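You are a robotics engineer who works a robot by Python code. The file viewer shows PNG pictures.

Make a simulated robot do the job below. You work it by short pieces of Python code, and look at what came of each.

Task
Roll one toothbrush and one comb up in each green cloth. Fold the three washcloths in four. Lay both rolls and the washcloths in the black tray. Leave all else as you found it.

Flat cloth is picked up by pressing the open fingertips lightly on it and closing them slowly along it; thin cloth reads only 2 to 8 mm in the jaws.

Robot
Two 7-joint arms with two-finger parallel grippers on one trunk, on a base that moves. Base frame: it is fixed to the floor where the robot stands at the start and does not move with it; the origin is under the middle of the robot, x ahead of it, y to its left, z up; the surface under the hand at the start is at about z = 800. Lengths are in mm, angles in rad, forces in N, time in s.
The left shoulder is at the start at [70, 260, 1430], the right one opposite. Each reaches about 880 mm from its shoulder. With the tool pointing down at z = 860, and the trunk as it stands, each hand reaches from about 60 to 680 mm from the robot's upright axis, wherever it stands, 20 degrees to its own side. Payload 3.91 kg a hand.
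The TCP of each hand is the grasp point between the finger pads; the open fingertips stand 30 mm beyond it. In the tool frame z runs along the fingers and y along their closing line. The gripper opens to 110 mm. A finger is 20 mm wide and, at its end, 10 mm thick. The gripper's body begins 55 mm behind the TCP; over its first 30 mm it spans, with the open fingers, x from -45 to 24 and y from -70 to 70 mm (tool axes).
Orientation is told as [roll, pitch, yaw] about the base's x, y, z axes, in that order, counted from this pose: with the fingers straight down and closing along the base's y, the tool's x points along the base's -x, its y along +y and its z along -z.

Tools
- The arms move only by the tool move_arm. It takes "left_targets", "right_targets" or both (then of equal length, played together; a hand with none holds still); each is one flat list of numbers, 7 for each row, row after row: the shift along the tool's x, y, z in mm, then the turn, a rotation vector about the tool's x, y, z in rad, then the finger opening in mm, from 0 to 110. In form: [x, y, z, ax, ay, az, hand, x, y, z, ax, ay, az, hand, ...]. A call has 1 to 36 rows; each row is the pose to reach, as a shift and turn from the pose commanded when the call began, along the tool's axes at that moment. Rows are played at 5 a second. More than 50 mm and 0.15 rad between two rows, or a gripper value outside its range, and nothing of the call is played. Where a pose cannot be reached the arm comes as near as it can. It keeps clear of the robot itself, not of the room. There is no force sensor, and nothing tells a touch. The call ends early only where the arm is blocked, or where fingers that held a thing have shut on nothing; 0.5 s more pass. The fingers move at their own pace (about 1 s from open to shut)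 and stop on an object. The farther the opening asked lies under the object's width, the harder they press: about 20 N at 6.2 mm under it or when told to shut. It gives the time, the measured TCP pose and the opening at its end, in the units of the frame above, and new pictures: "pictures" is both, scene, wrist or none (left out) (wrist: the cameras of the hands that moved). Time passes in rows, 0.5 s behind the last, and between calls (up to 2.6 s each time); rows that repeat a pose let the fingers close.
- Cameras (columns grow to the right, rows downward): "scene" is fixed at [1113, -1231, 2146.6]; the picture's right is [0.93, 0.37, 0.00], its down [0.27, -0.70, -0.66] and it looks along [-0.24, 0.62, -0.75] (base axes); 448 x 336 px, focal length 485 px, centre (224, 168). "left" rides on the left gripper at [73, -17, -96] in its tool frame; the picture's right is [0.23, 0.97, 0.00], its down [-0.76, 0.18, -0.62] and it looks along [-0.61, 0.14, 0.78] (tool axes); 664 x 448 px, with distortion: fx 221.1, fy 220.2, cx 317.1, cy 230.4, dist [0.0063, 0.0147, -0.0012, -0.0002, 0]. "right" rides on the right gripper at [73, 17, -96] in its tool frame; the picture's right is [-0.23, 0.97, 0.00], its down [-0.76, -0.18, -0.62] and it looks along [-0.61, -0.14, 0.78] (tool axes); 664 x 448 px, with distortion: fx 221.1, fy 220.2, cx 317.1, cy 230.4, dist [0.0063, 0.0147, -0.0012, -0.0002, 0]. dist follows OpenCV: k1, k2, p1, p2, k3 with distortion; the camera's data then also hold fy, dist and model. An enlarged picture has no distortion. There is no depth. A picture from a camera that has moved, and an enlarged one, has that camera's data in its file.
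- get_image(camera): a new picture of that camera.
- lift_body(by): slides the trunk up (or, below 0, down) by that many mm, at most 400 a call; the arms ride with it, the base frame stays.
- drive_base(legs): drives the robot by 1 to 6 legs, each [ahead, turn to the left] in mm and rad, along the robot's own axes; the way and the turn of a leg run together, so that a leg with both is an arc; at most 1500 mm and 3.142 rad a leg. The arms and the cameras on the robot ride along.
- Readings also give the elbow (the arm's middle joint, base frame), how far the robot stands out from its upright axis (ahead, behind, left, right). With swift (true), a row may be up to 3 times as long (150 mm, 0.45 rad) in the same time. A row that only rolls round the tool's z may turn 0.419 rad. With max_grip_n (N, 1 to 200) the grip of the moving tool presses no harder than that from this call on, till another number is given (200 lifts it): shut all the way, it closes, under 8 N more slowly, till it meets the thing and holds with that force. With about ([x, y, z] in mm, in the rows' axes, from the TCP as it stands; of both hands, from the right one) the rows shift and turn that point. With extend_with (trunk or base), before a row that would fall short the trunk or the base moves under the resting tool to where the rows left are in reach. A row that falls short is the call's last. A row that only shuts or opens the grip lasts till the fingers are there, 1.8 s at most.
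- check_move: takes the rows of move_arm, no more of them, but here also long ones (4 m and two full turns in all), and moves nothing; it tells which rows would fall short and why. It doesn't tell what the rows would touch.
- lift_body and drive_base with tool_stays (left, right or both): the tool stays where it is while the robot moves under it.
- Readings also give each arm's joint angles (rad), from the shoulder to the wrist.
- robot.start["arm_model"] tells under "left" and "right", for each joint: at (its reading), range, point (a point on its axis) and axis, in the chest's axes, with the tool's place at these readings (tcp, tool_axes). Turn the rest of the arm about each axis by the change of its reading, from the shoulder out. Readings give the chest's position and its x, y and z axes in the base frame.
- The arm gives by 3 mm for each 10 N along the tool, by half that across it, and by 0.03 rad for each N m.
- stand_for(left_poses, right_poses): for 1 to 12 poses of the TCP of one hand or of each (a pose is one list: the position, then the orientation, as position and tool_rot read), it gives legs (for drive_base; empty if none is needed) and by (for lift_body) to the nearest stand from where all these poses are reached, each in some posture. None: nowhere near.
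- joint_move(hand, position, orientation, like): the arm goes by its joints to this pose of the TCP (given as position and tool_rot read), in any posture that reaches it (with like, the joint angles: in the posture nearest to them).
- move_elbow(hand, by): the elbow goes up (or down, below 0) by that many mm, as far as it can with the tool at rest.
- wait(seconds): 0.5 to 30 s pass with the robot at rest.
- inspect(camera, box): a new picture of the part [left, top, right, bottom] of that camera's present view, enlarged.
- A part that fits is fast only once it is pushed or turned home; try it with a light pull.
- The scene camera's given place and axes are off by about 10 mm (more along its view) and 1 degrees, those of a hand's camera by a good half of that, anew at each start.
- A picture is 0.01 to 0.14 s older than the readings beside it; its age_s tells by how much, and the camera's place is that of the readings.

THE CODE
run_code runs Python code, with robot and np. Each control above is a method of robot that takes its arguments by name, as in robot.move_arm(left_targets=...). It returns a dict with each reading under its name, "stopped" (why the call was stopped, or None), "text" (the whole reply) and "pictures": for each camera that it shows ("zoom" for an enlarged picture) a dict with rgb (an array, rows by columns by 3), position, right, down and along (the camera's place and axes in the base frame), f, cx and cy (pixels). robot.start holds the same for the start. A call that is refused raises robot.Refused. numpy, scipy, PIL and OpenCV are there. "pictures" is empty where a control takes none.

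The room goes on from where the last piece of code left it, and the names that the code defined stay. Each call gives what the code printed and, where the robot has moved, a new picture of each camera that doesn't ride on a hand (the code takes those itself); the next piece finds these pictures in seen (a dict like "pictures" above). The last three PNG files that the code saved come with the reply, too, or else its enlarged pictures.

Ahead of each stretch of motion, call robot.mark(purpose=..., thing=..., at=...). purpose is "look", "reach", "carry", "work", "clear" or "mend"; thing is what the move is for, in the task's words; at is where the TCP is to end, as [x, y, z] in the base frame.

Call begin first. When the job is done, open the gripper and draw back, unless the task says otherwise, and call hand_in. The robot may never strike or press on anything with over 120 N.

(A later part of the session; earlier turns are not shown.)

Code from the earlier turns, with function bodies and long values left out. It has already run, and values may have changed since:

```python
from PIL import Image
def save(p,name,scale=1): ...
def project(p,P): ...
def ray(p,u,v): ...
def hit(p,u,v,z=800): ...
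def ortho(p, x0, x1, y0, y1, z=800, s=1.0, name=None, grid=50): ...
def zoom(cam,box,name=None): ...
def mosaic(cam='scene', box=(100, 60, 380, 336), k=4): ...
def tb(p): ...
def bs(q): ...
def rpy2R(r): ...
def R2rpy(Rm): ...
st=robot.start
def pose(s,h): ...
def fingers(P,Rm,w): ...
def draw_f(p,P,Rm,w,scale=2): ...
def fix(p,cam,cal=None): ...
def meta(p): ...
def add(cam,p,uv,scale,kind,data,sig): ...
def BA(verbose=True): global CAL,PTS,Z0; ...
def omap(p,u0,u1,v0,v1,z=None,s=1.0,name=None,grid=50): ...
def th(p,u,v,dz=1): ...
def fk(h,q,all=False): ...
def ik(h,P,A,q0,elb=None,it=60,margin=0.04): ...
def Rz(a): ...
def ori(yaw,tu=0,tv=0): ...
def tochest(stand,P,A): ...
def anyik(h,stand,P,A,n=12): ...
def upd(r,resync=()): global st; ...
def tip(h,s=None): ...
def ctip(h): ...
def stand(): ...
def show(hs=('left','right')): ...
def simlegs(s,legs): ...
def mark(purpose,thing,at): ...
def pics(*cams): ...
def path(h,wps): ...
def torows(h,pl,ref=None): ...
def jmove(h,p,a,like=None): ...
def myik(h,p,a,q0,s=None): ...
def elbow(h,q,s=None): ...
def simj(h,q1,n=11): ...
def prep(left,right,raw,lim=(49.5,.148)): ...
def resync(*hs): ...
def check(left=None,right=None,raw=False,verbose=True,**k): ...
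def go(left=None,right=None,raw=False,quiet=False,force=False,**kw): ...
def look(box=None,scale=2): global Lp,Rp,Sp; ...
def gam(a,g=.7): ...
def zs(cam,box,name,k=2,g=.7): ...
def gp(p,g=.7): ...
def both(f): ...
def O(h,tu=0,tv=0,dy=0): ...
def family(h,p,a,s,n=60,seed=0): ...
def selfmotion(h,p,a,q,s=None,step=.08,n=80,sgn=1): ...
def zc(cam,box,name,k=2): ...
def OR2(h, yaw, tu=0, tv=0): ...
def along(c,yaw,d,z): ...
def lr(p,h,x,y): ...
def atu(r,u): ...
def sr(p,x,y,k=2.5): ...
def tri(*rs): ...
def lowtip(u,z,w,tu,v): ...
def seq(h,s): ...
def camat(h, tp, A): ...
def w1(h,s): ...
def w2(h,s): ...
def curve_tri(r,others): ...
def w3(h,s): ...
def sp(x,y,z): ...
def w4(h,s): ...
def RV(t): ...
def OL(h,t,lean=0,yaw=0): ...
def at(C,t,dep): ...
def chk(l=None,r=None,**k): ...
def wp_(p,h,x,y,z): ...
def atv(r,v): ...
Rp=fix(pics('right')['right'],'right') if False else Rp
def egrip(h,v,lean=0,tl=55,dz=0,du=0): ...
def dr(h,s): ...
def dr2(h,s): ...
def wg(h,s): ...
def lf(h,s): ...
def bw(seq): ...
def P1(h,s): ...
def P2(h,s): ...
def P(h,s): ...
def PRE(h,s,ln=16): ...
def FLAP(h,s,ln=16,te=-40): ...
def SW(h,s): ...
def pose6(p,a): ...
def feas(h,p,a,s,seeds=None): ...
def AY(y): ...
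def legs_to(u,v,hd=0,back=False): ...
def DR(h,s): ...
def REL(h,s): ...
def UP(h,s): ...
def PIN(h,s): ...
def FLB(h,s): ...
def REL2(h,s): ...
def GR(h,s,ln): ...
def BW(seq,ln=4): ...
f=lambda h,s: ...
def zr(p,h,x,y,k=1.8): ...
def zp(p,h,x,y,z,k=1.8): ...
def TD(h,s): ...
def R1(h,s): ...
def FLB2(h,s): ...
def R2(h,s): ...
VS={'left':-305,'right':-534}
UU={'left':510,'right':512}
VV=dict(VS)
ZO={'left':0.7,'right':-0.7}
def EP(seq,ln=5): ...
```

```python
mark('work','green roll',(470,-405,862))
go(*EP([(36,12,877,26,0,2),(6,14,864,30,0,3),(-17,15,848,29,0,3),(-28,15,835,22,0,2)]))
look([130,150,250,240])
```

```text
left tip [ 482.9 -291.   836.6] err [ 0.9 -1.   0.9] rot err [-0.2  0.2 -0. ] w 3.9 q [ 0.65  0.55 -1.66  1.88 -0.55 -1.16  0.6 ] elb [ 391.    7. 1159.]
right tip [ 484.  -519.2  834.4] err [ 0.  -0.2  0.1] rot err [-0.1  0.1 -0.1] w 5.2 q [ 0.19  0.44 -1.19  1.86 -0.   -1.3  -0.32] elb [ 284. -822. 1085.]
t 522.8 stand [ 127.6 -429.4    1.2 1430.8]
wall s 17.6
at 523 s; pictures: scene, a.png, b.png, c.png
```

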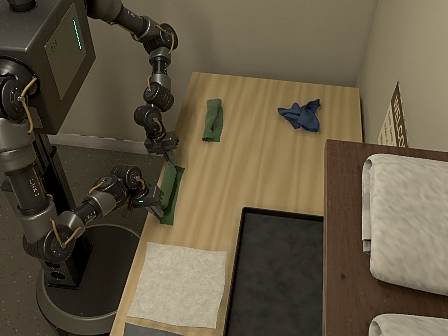

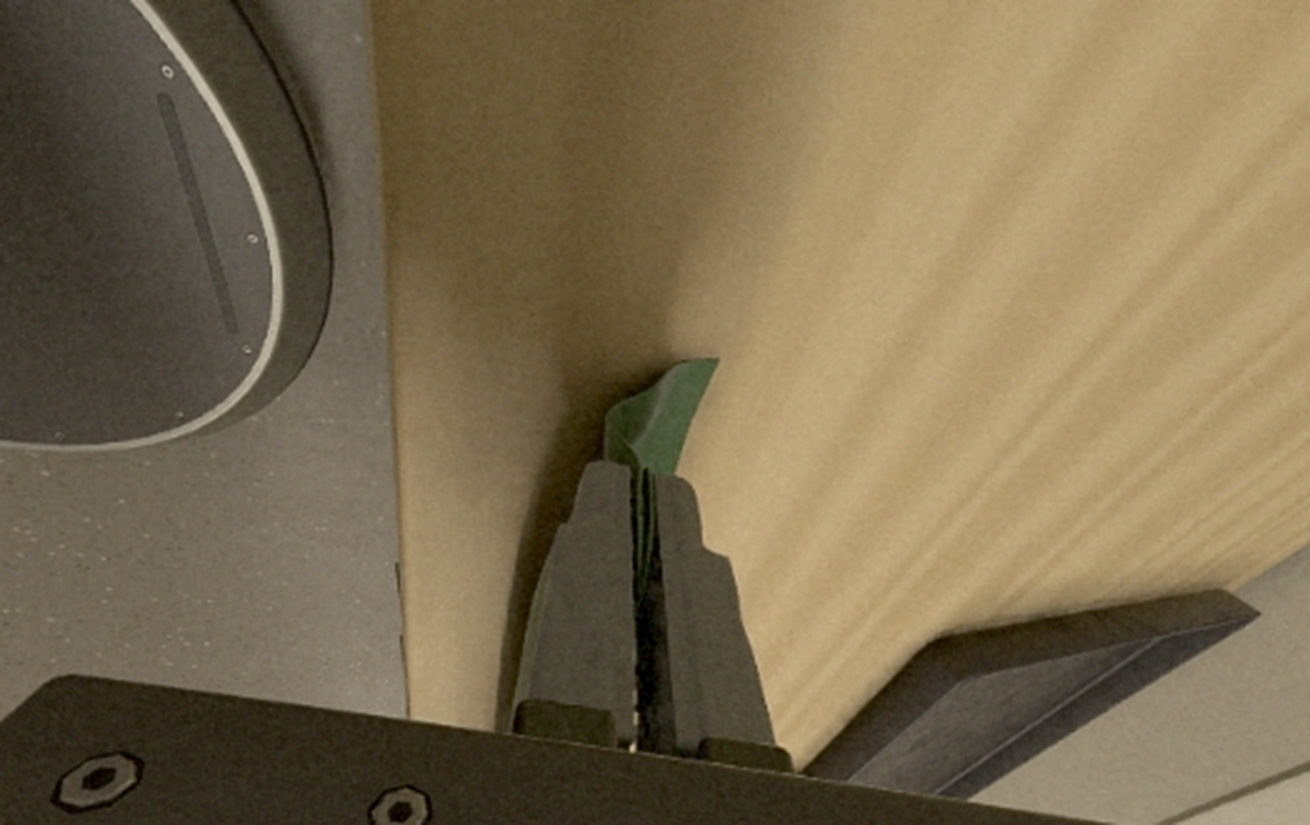

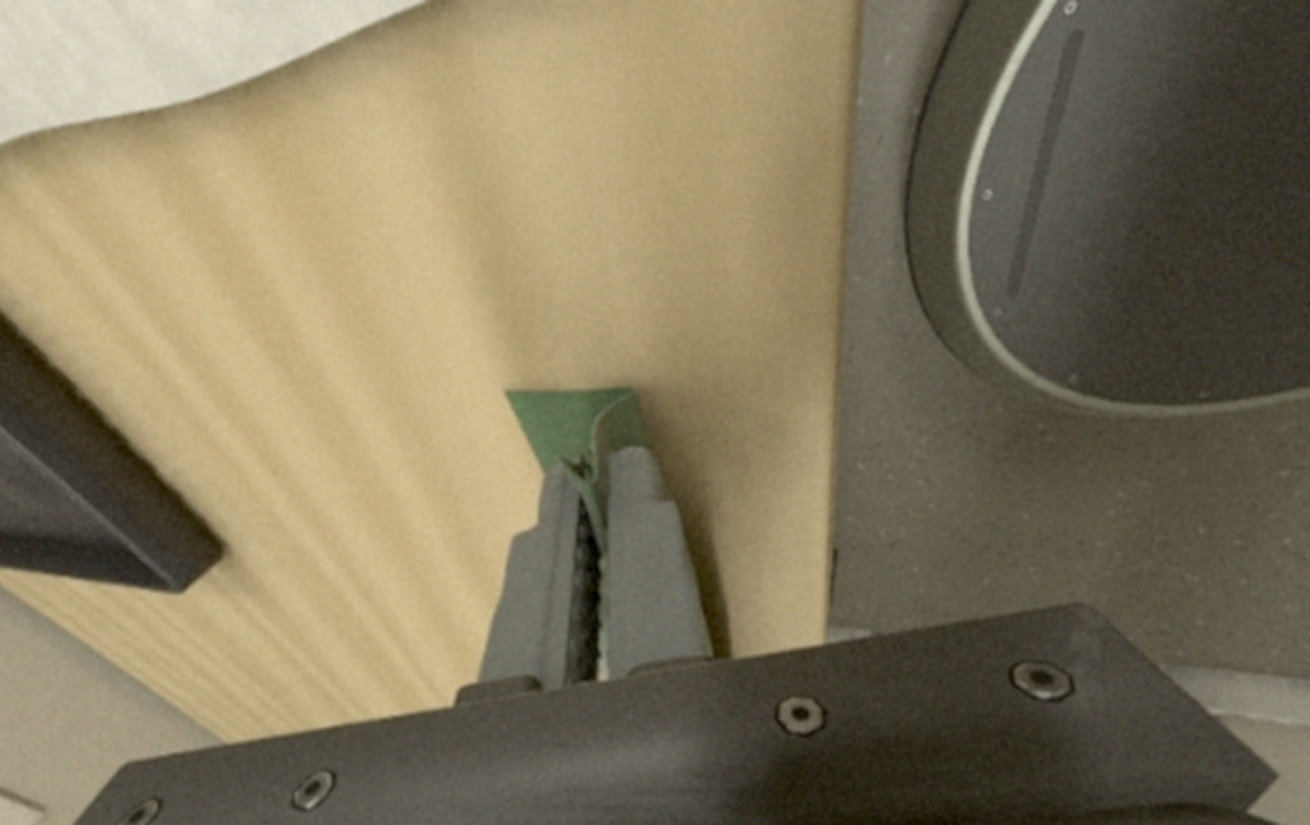

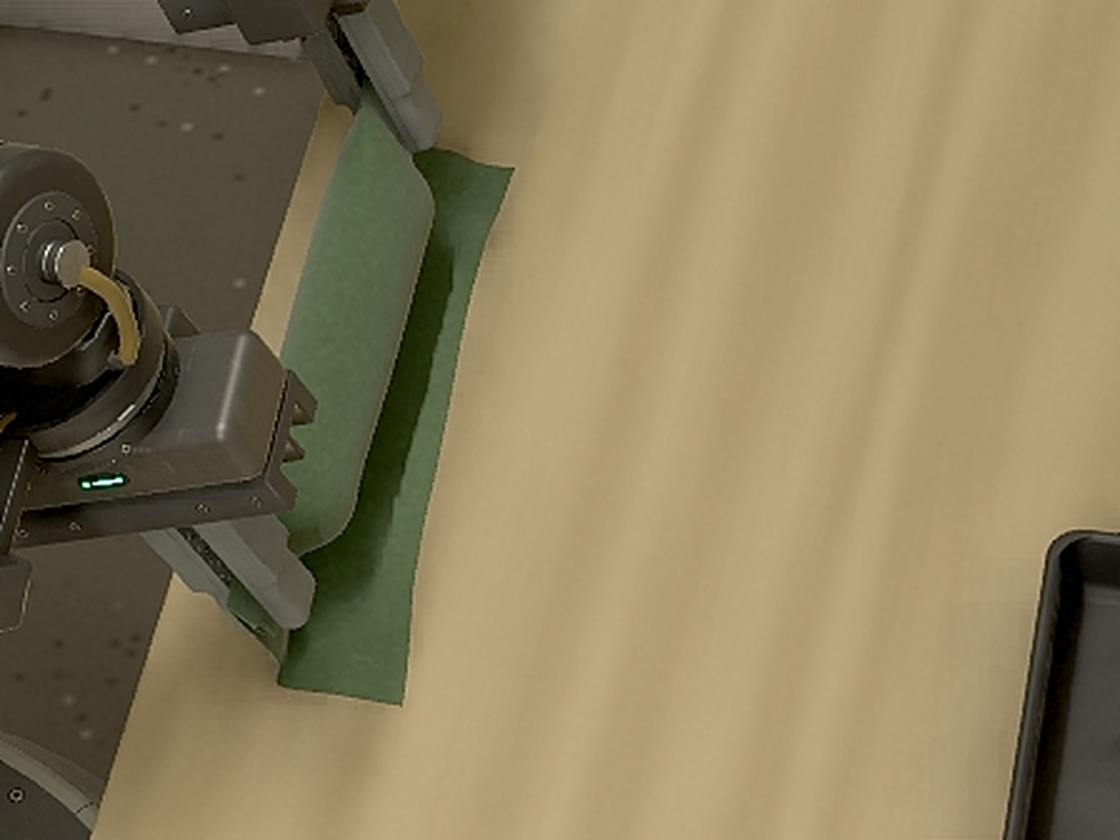

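```python
print([sp(*p,801) for p in [(514,168),(475,280),(450,410),(420,540),(403,706),(278,684)]])
print('bundle front',[sp(*p,838) for p in [(435,205),(400,350),(355,510)]])
```

```text
[array([ 518.2, -270. ,  801. ]), array([ 514.6, -330.2,  801. ]), array([ 518.3, -395.7,  801. ]), array([ 520. , -458.3,  801. ]), array([ 529.6, -532.9,  801. ]), array([ 482.7, -530.2,  801. ])]
bundle front [array([ 500.1, -325.8,  838. ]), array([ 502.2, -399.1,  838. ]), array([ 502. , -475.6,  838. ])]
at 523 s; pictures: none, as the robot has not moved
```

```python
go(*EP([(-22,15,822,12,0,2),(-12,15,811,2,0,2),(-10,15,806.5,-3,0,2)]))
mark('clear','green roll',(502,-405,890))
go(*EP([(-10,15,807,-3,14,3),(-10,15,809,-3,42,4),(-10,15,832,-2,52,2),(-10,15,862,0,52,2)]))
look([130,150,250,240])
```

```text
left tip [ 500.9 -290.5  808.2] err [ 0.9 -0.5  1. ] rot err [ 0.2 -0.  -0.1] w 3.9 q [ 0.69  0.38 -1.36  1.47 -1.22 -0.67  0.83] elb [ 426.  -50. 1156.]
right tip [ 502.  -518.8  806.5] err [0.  0.2 0.7] rot err [ 0.1 -0.   0.1] w 5.2 q [ 0.   -0.12 -0.15  1.53 -0.68 -1.6  -0.72] elb [ 234. -639. 1056.]
t 524.6 stand [ 127.9 -429.7    1.2 1430.8]
wall s 13.6
left tip [ 500.1 -291.4  863.6] err [ 0.1 -1.4  0.9] rot err [0.1 0.  0. ] w 51.5 q [ 0.84  0.43 -1.51  1.71 -1.29 -0.65  1.12] elb [ 458.  -34. 1195.]
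right tip [ 501.8 -519.8  861.5] err [-0.2 -0.8  0.2] rot err [-0.2 -0.1  0.2] w 52.0 q [-0.06 -0.12 -0.24  1.78 -0.31 -1.73 -1.01] elb [ 210. -636. 1055.]
t 531.2 stand [ 128.  -429.6    1.2 1431.2]
wall s 34.9
at 531 s; pictures: scene, a.png, b.png, c.png
```

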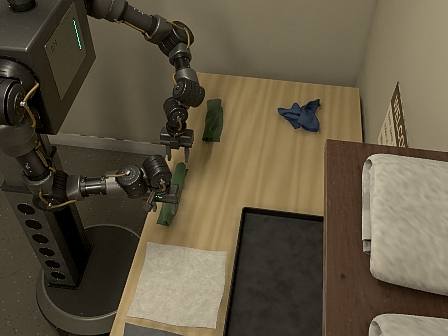

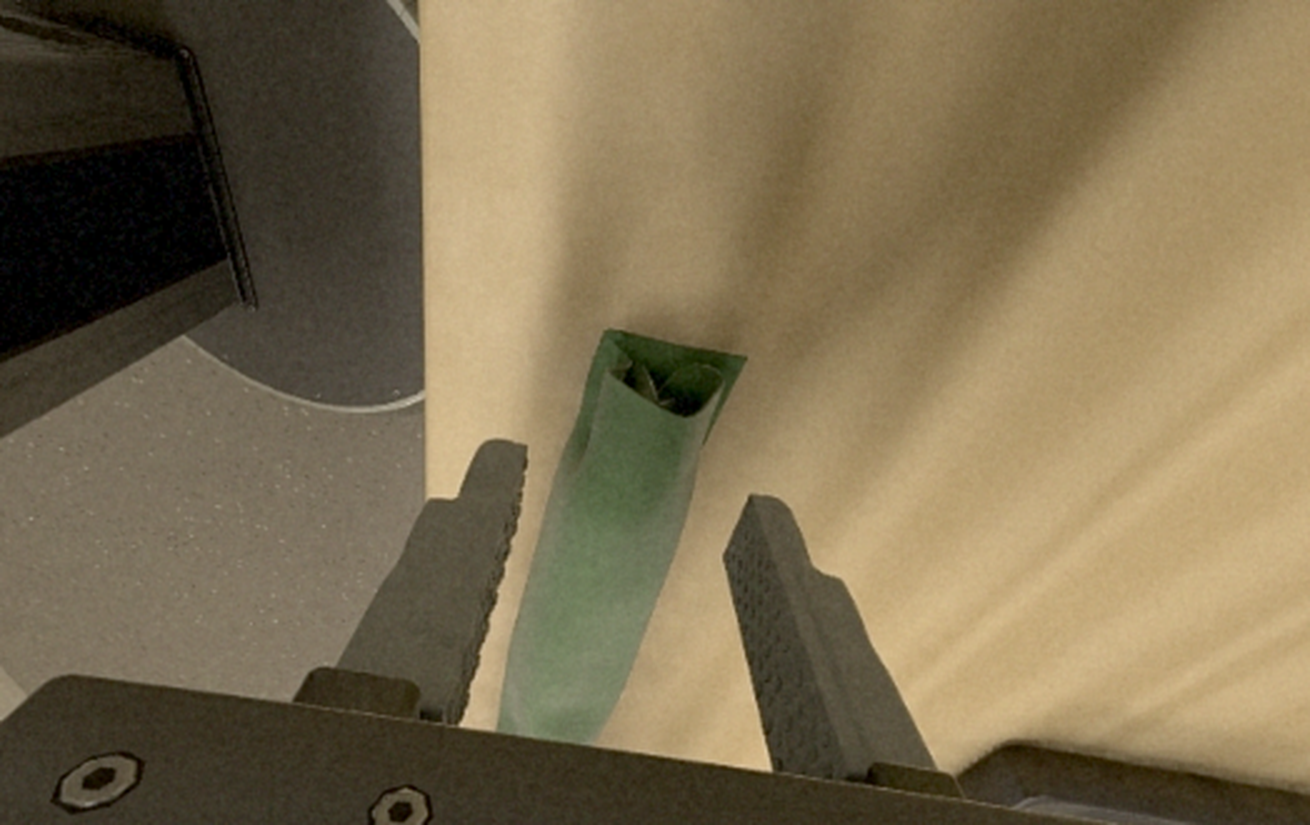

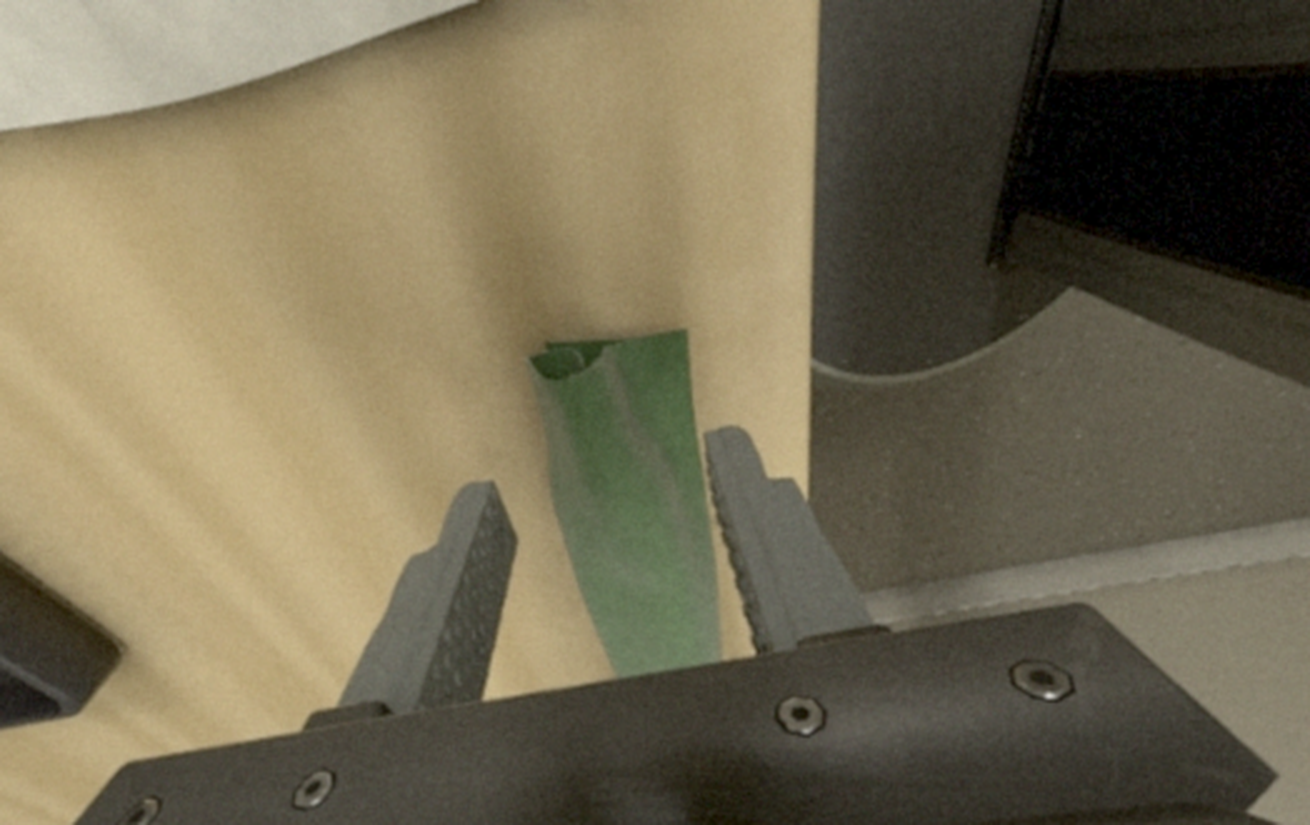

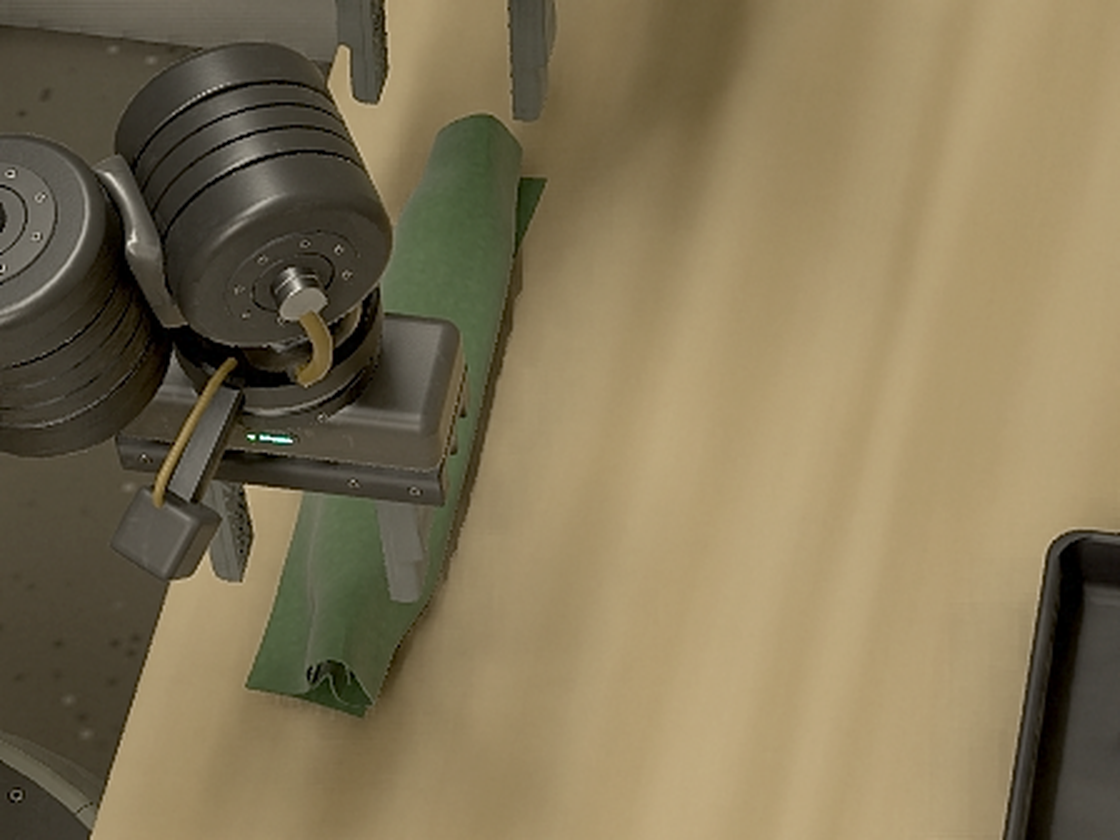

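```python
zs('left',[280,110,390,200],'a.png',k=1.8,g=.5); zs('right',[265,110,375,200],'b.png',k=1.8,g=.5)
print('roll2 L',wp_(Lp,'left',607,330,803),wp_(Lp,'left',747,356,801),'R',wp_(Rp,'right',688,330,803),wp_(Rp,'right',530,357,810),wp_(Rp,'right',547,343,801))
print('mid',wp_(Lp,'left',510,650,812),wp_(Lp,'left',645,630,812))
print(st['stands out'],st['trunk travel left (down, up)'])
```

```text
roll2 L [ 486.8 -272.3  803. ] [ 530.3 -270.5  801. ] R [ 470.8 -532.4  803. ] [ 519.6 -538.5  810. ] [ 514.8 -538.3  801. ]
mid [ 473.  -418.6  812. ] [ 529.3 -389.3  812. ]
[480.0, 280.0, 450.0, 320.0] [-941.0, -1.0]
at 531 s; pictures: a.png, b.png
```

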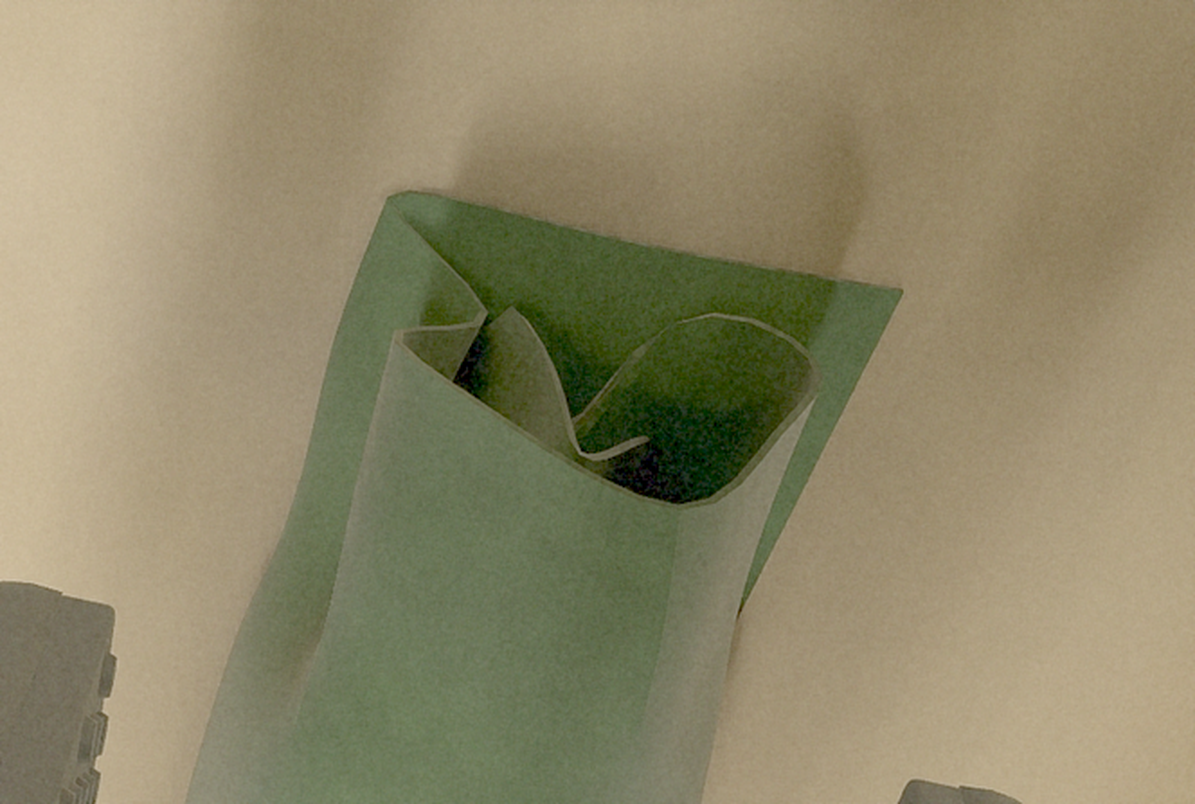

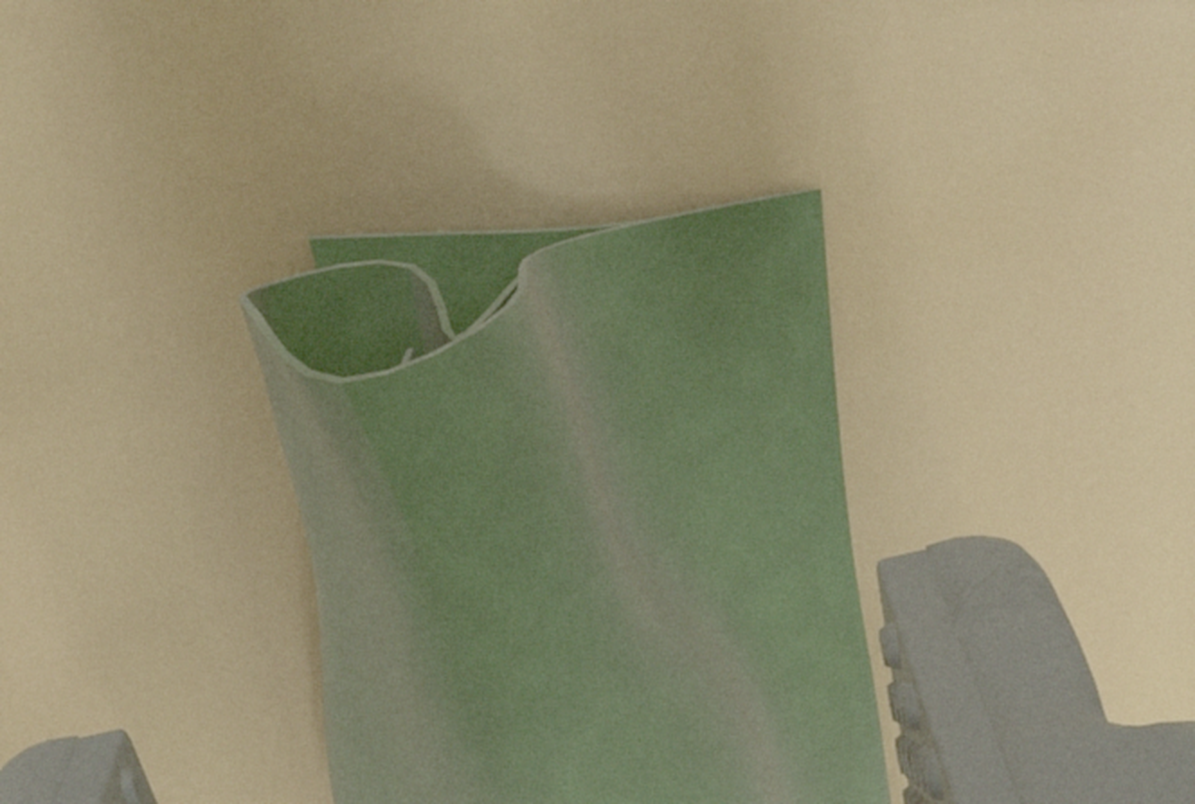

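```python
V0=-736
poses={'rake':(462,775,55,16,108),'egrip':(430,798,55,16,108),'top':(530,935,15,14,108),'end-20':(655,815,-20,12,108),'end-30':(655,815,-30,12,108),'end0':(660,815,0,10,108),'rel':(700,850,-15,10,108),
 'eg2':(430,798,55,16,42),'end2':(545,830,-25,16,42),'end2b':(660,830,-15,16,42),'back':(350,930,45,16,42)}
for bu in (128,160):
  for cz in (1430,1380,1330,1280,1230):
    out=[]
    for k,(u,z,t,ln,dv) in poses.items():
        q=feas('left',(u,V0+dv,z),OL('left',t,ln),(bu,V0,0,cz))
        out.append(k+':'+('--' if q is None else '%.2f'%q[3]))
    print(bu,cz,' '.join(out))
```

```text
128 1430 rake:1.29 egrip:1.44 top:2.02 end-20:0.26 end-30:-- end0:0.88 rel:0.28 eg2:1.34 end2:0.74 end2b:0.28 back:2.12
128 1380 rake:1.56 egrip:1.71 top:2.15 end-20:0.31 end-30:0.18 end0:1.09 rel:0.29 eg2:1.68 end2:1.01 end2b:0.30 back:2.31
128 1330 rake:1.81 egrip:1.94 top:2.27 end-20:0.47 end-30:0.54 end0:1.24 rel:0.29 eg2:1.92 end2:1.21 end2b:0.72 back:--
128 1280 rake:2.06 egrip:2.16 top:2.37 end-20:0.83 end-30:0.46 end0:1.36 rel:0.71 eg2:2.06 end2:1.38 end2b:0.91 back:--
128 1230 rake:2.24 egrip:2.36 top:2.45 end-20:1.02 end-30:0.60 end0:1.48 rel:0.90 eg2:2.26 end2:1.52 end2b:1.08 back:--
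160 1430 rake:1.30 egrip:1.45 top:2.10 end-20:0.29 end-30:-- end0:1.07 rel:0.29 eg2:1.36 end2:0.97 end2b:0.37 back:2.12
160 1380 rake:1.59 egrip:1.72 top:2.24 end-20:0.57 end-30:0.52 end0:1.25 rel:0.54 eg2:1.70 end2:1.19 end2b:0.78 back:--
160 1330 rake:1.84 egrip:1.96 top:2.38 end-20:0.86 end-30:0.41 end0:1.40 rel:0.81 eg2:1.87 end2:1.37 end2b:0.99 back:--
160 1280 rake:2.06 egrip:2.17 top:2.47 end-20:1.09 end-30:0.72 end0:1.52 rel:1.02 eg2:2.08 end2:1.53 end2b:1.15 back:--
160 1230 rake:2.27 egrip:2.37 top:-- end-20:1.24 end-30:0.95 end0:1.63 rel:1.15 eg2:2.27 end2:1.66 end2b:1.29 back:--
at 531 s; pictures: none, as the robot has not moved
```

```python
mark('reach','white washcloth',(430,-736,860))
go(*both(lambda h,s:[((492,-405+s*114,895),OL(h,12,9),58,2),((445,-430+s*108,935),OL(h,42,16),76,5)]))
r=robot.drive_base(legs=legs_to(138,-736)); upd(r,('left','right')); show()
look([120,225,250,335])
```

```text
left tip [ 444.8 -322.7  936. ] err [-0.2 -0.7  1. ] rot err [-0.1  0.1  0. ] w 75.7 q [-0.33  0.38 -0.9   2.21  0.66 -0.89 -1.44] elb [  91.  -53. 1084.]
right tip [ 444.9 -539.1  935.4] err [-0.1 -1.1  0.4] rot err [-0.   0.   0.1] w 76.2 q [-0.27  0.46 -1.04  2.22  0.82 -0.88 -1.41] elb [ 129. -834. 1089.]
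t 537.7 stand [ 127.5 -429.     1.2 1431.1]
wall s 11.2
left tip [ 459.7 -612.   936.4] err [0. 0. 0.] rot err [0. 0. 0.] w 75.7 q [-0.34  0.38 -0.9   2.21  0.66 -0.89 -1.45] elb [  92. -360. 1084.]
right tip [ 470.7 -829.1  935.4] err [0. 0. 0.] rot err [0. 0. 0.] w 76.2 q [-0.27  0.46 -1.04  2.22  0.82 -0.88 -1.41] elb [  169. -1139.  1089.]
t 547.3 stand [ 148.4 -733.9    3.9 1431.1]
at 547 s; pictures: scene, a.png, b.png, c.png
```

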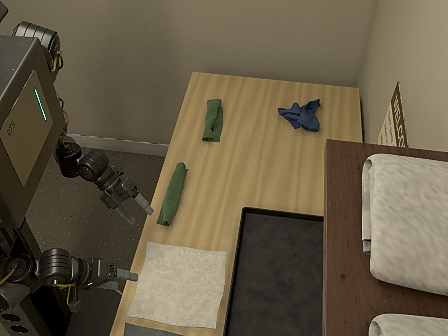

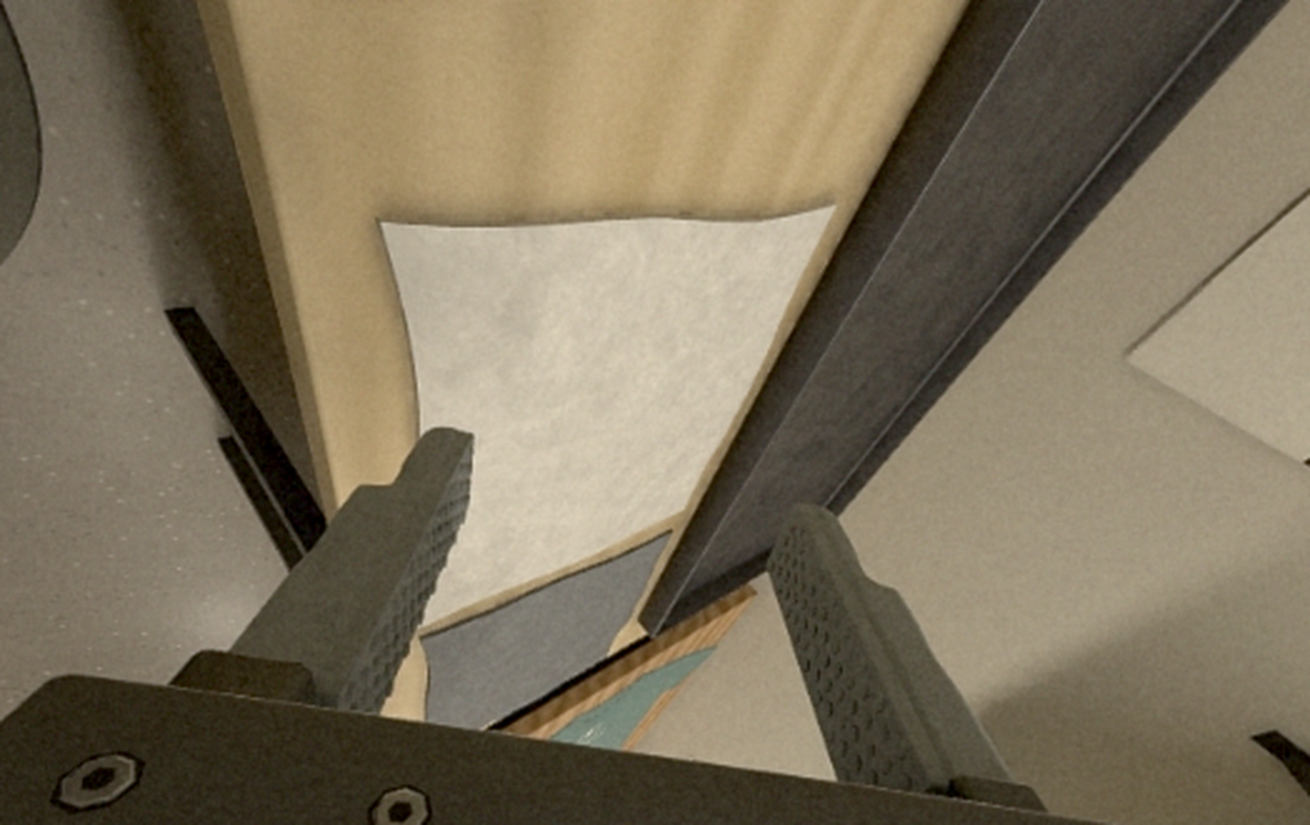

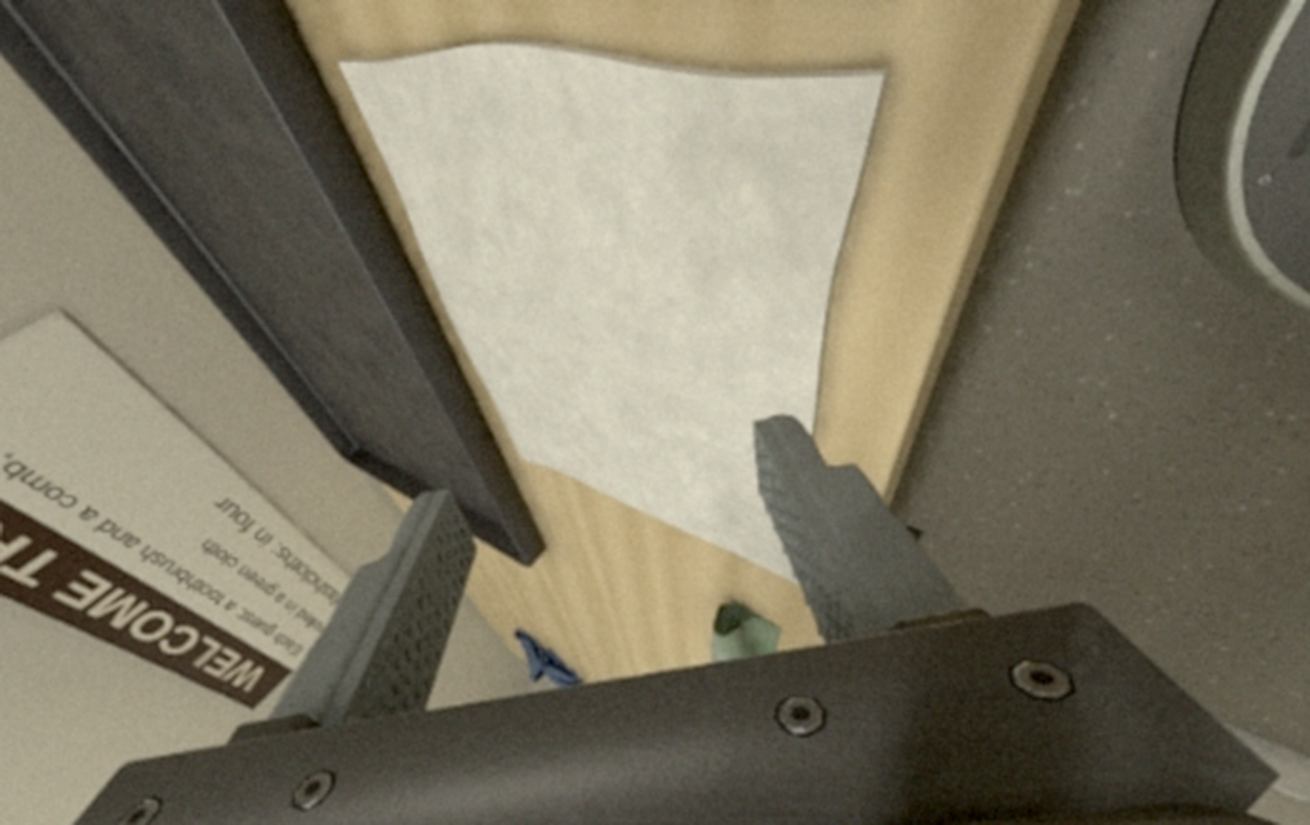

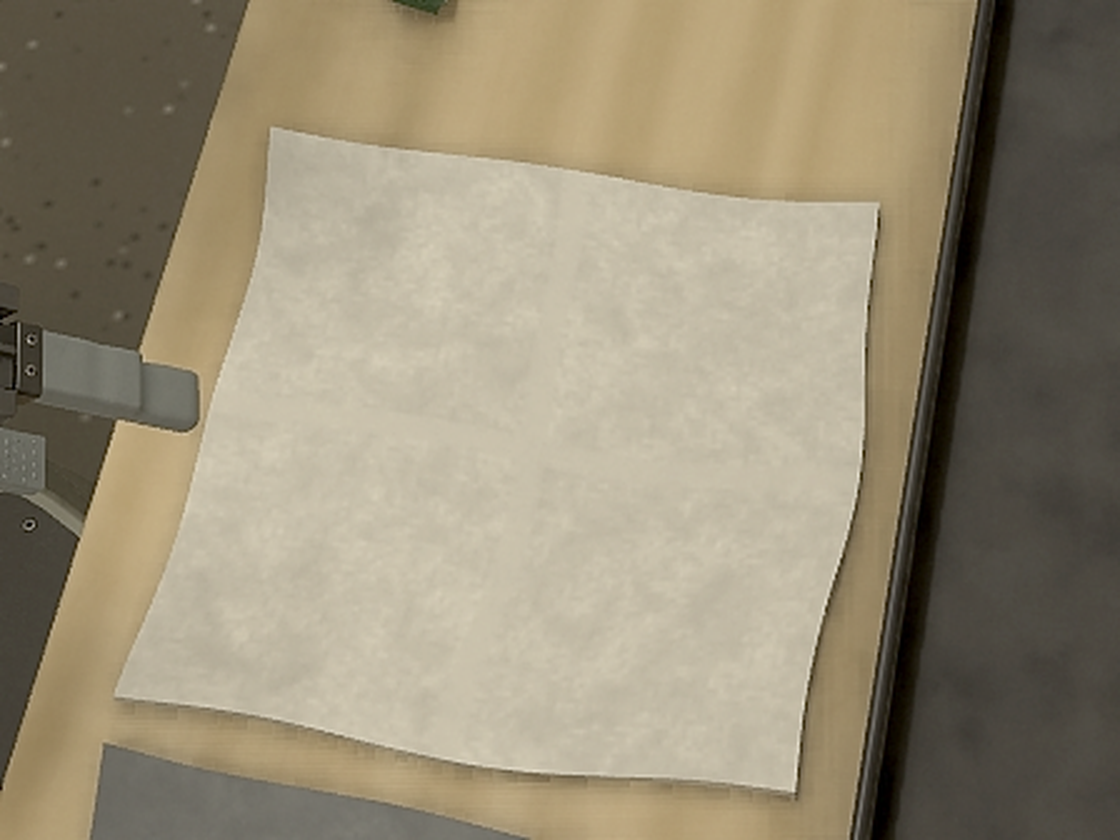

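```python
print('nl',tri(sr(Sp,272,128),lr(Lp,'left',382,222)))
print('fl',tri(sr(Sp,878,204),lr(Lp,'left',835,207),lr(Rp,'right',523,458)))
print('nr',tri(sr(Sp,114,696),lr(Rp,'right',884,73)))
print('fr',tri(sr(Sp,796,792),lr(Rp,'right',340,63)))
print('near edge',[sp(*p,804) for p in [(268,180),(262,240),(235,340),(195,470),(170,570),(135,650)]])
print('far edge',[sp(*p,804) for p in [(870,290),(863,400),(858,500),(830,600),(806,700)]])
print('rim',[sp(*p,799.5) for p in [(210,130),(150,310),(80,545),(5,790)]],[wp_(Rp,'right',*p,799.5) for p in [(1030,60),(905,420)]],[wp_(Lp,'left',*p,799.5) for p in [(258,150),(310,380)]])
print('grey',wp_(Lp,'left',420,637,804),wp_(Lp,'left',672,531,804),wp_(Lp,'left',606,655,804))
print('tray R near',wp_(Lp,'left',652,637,830),wp_(Lp,'left',640,622,800),'tray L',wp_(Rp,'right',530,565,830),wp_(Rp,'right',345,456,830))
Lf,Rf=pics('left','right'); Image.fromarray(gam(Lf['rgb'],.7)).resize((1328,896),Image.LANCZOS).save('a.png'); Image.fromarray(gam(Rf['rgb'],.7)).resize((1328,896),Image.LANCZOS).save('b.png')
zs('left',[290,180,440,300],'c.png',k=1.8,g=.6)
```

```text
nl (array([ 459.8, -609.5,  802.7]), [0.2, 0.2])
fl (array([ 721.6, -609.5,  803.7]), [1.0, 1.1, 1.0])
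nr (array([ 464.1, -869.7,  805.5]), [0.8, 0.8])
fr (array([ 727.8, -868.3,  803.3]), [0.6, 0.6])
near edge [array([ 464.7, -636.1,  804. ]), array([ 469.5, -665.1,  804. ]), array([ 470.4, -713. ,  804. ]), array([ 469.5, -772.6,  804. ]), array([ 471. , -816.1,  804. ]), array([ 466.5, -850.5,  804. ])]
far edge [array([ 725.1, -651.2,  804. ]), array([ 729.5, -702.2,  804. ]), array([ 733.8, -746.6,  804. ]), array([ 729.1, -790.6,  804. ]), array([ 726. , -832.7,  804. ])]
rim [array([ 432.6, -612.6,  799.5]), array([ 430.8, -702. ,  799.5]), array([ 431.9, -808.8,  799.5]), array([ 432.1, -910.3,  799.5])] [array([ 432. , -868.7,  799.5]), array([ 432.8, -756.7,  799.5])] [array([ 429.7, -592.9,  799.5]), array([ 429.7, -664.2,  799.5])]
grey [ 464.2 -880.4  804. ] [ 721.7 -895.9  804. ] [  714.5 -1146.5   804. ]
tray R near [  753.6 -1092.7   830. ] [  763.5 -1107.4   800. ] tray L [ 759.  -447.3  830. ] [1120.6 -454.2  830. ]
at 547 s; pictures: a.png, b.png, c.png
```

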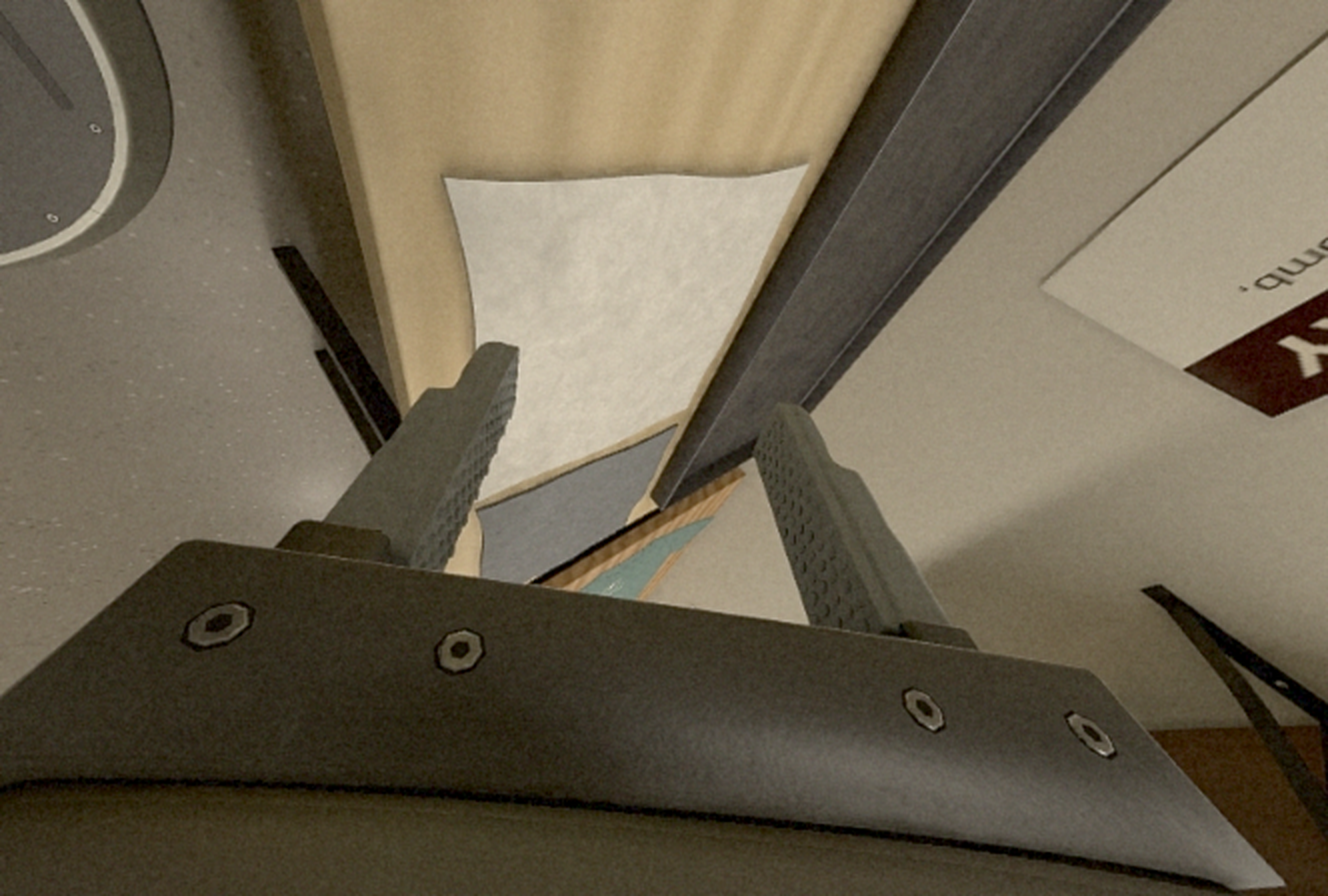

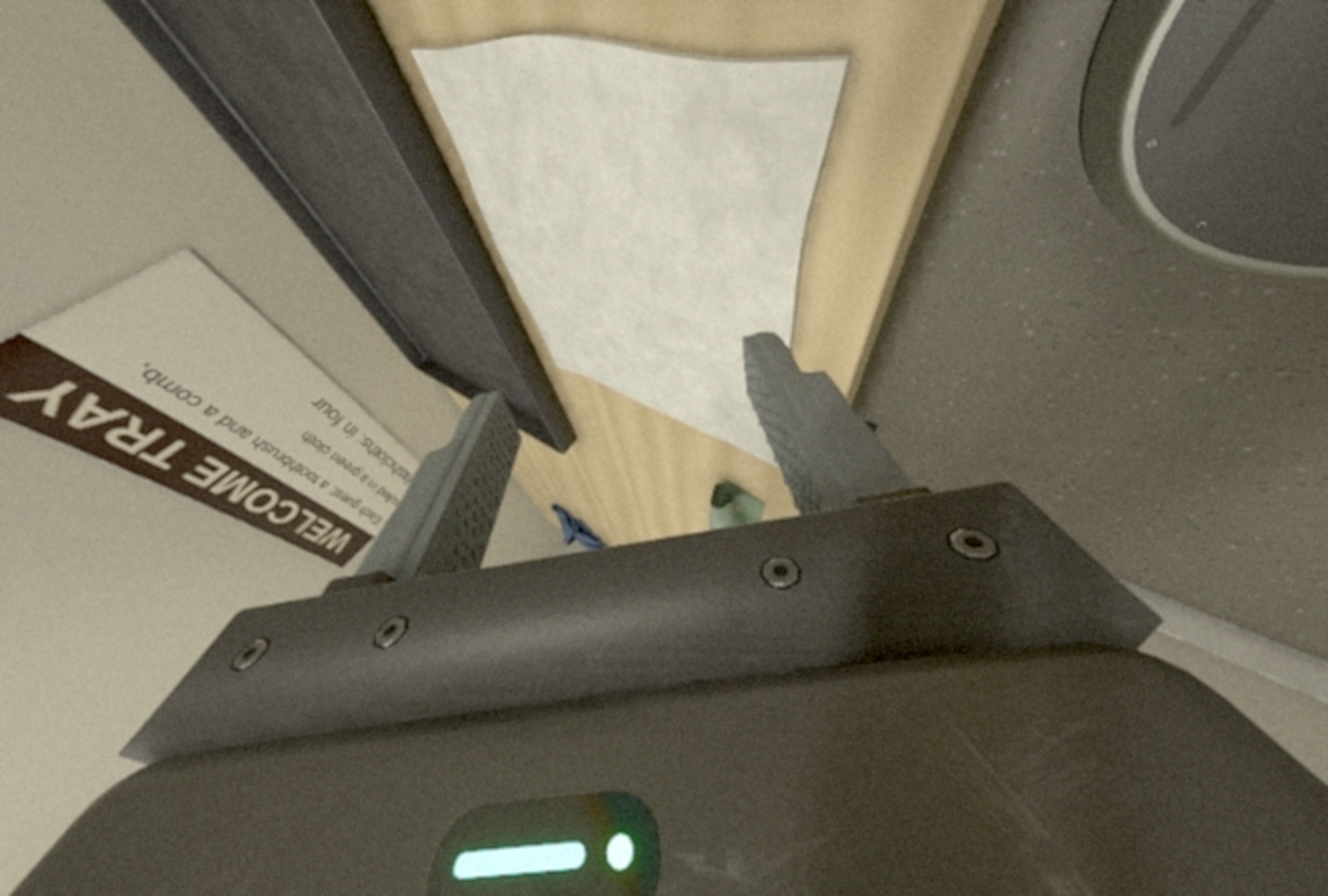

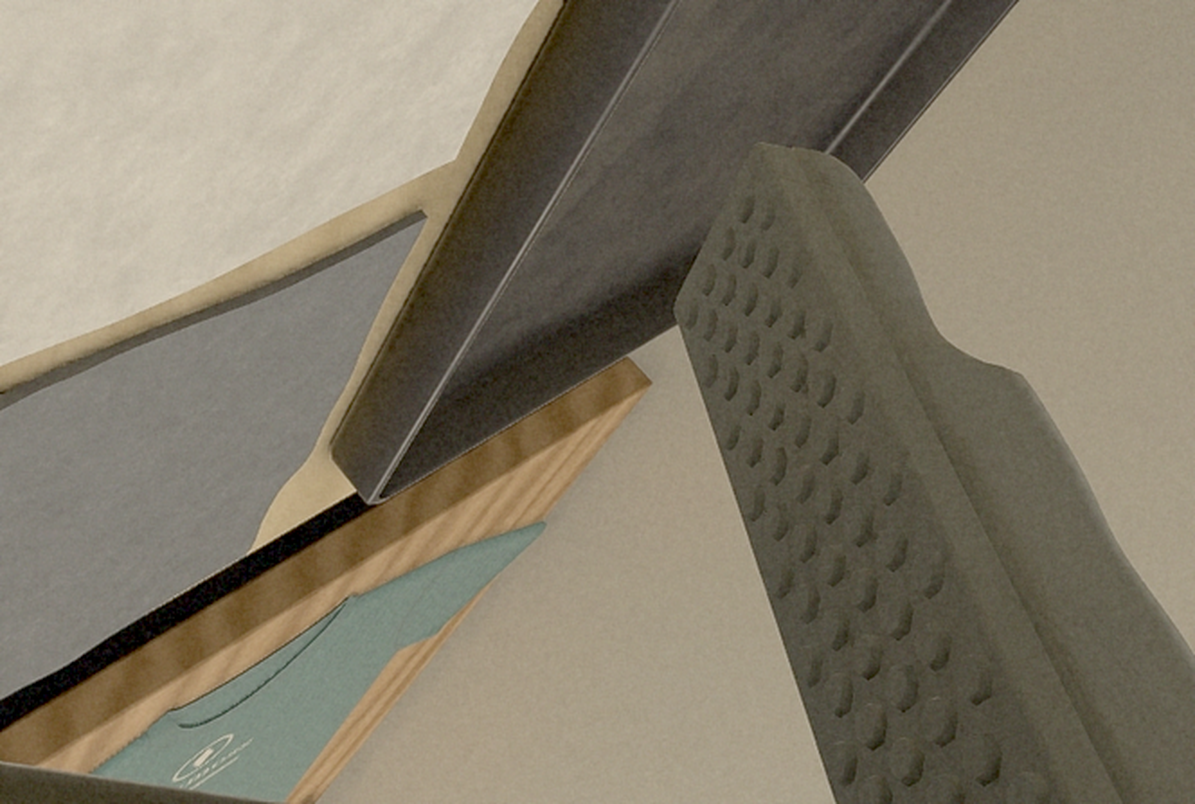

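```python
def uptip(h,u,v,z,t,ln,w):
    c=np.array([np.cos(np.radians(t)),np.sin(np.radians(t))]); zc_=z+10*np.sin(np.radians(ln))*c[0]
    return ((u-c[0]*w/2,v,zc_-c[1]*w/2),OL(h,t,ln),w)
VG={'left':-633,'right':-846}; UR={'left':489,'right':490.5}
mark('reach','white washcloth',(436,-740,792))
r=robot.lift_body(by=-85); upd(r,('left','right')); show()
go(*both(lambda h,s:[uptip(h,UR[h]-2,VG[h],850,45,16,92)+(2,),uptip(h,UR[h],VG[h],812,45,16,92)+(2,),uptip(h,UR[h],VG[h],801.5,45,16,92)+(2,)]))
look([120,225,250,335])
```

```text
left tip [ 459.6 -611.8  851.4] err [0. 0. 0.] rot err [0. 0. 0.] w 75.7 q [-0.34  0.38 -0.9   2.22  0.66 -0.89 -1.45] elb [  92. -359.  999.]
right tip [ 470.6 -828.7  850.9] err [0. 0. 0.] rot err [0. 0. 0.] w 76.2 q [-0.26  0.46 -1.04  2.22  0.82 -0.88 -1.41] elb [  169. -1138.  1004.]
t 548.9 stand [ 148.3 -733.7    3.8 1345.9]
left tip [ 456.3 -633.2  771.8] err [-0.2 -0.2  0.9] rot err [-0.1 -0.1 -0. ] w 92.0 q [-0.3   0.38 -0.94  1.9   0.51 -0.6  -1.25] elb [ 103. -360.  996.]
right tip [ 458.1 -846.   772. ] err [ 0.1 -0.   1. ] rot err [-0.1 -0.2 -0.1] w 92.6 q [-0.29  0.48 -1.06  1.94  0.73 -0.58 -1.17] elb [  160. -1146.  1009.]
t 550.7 stand [ 147.9 -733.8    3.8 1345.9]
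wall s 4.0
at 551 s; pictures: scene, a.png, b.png, c.png
```

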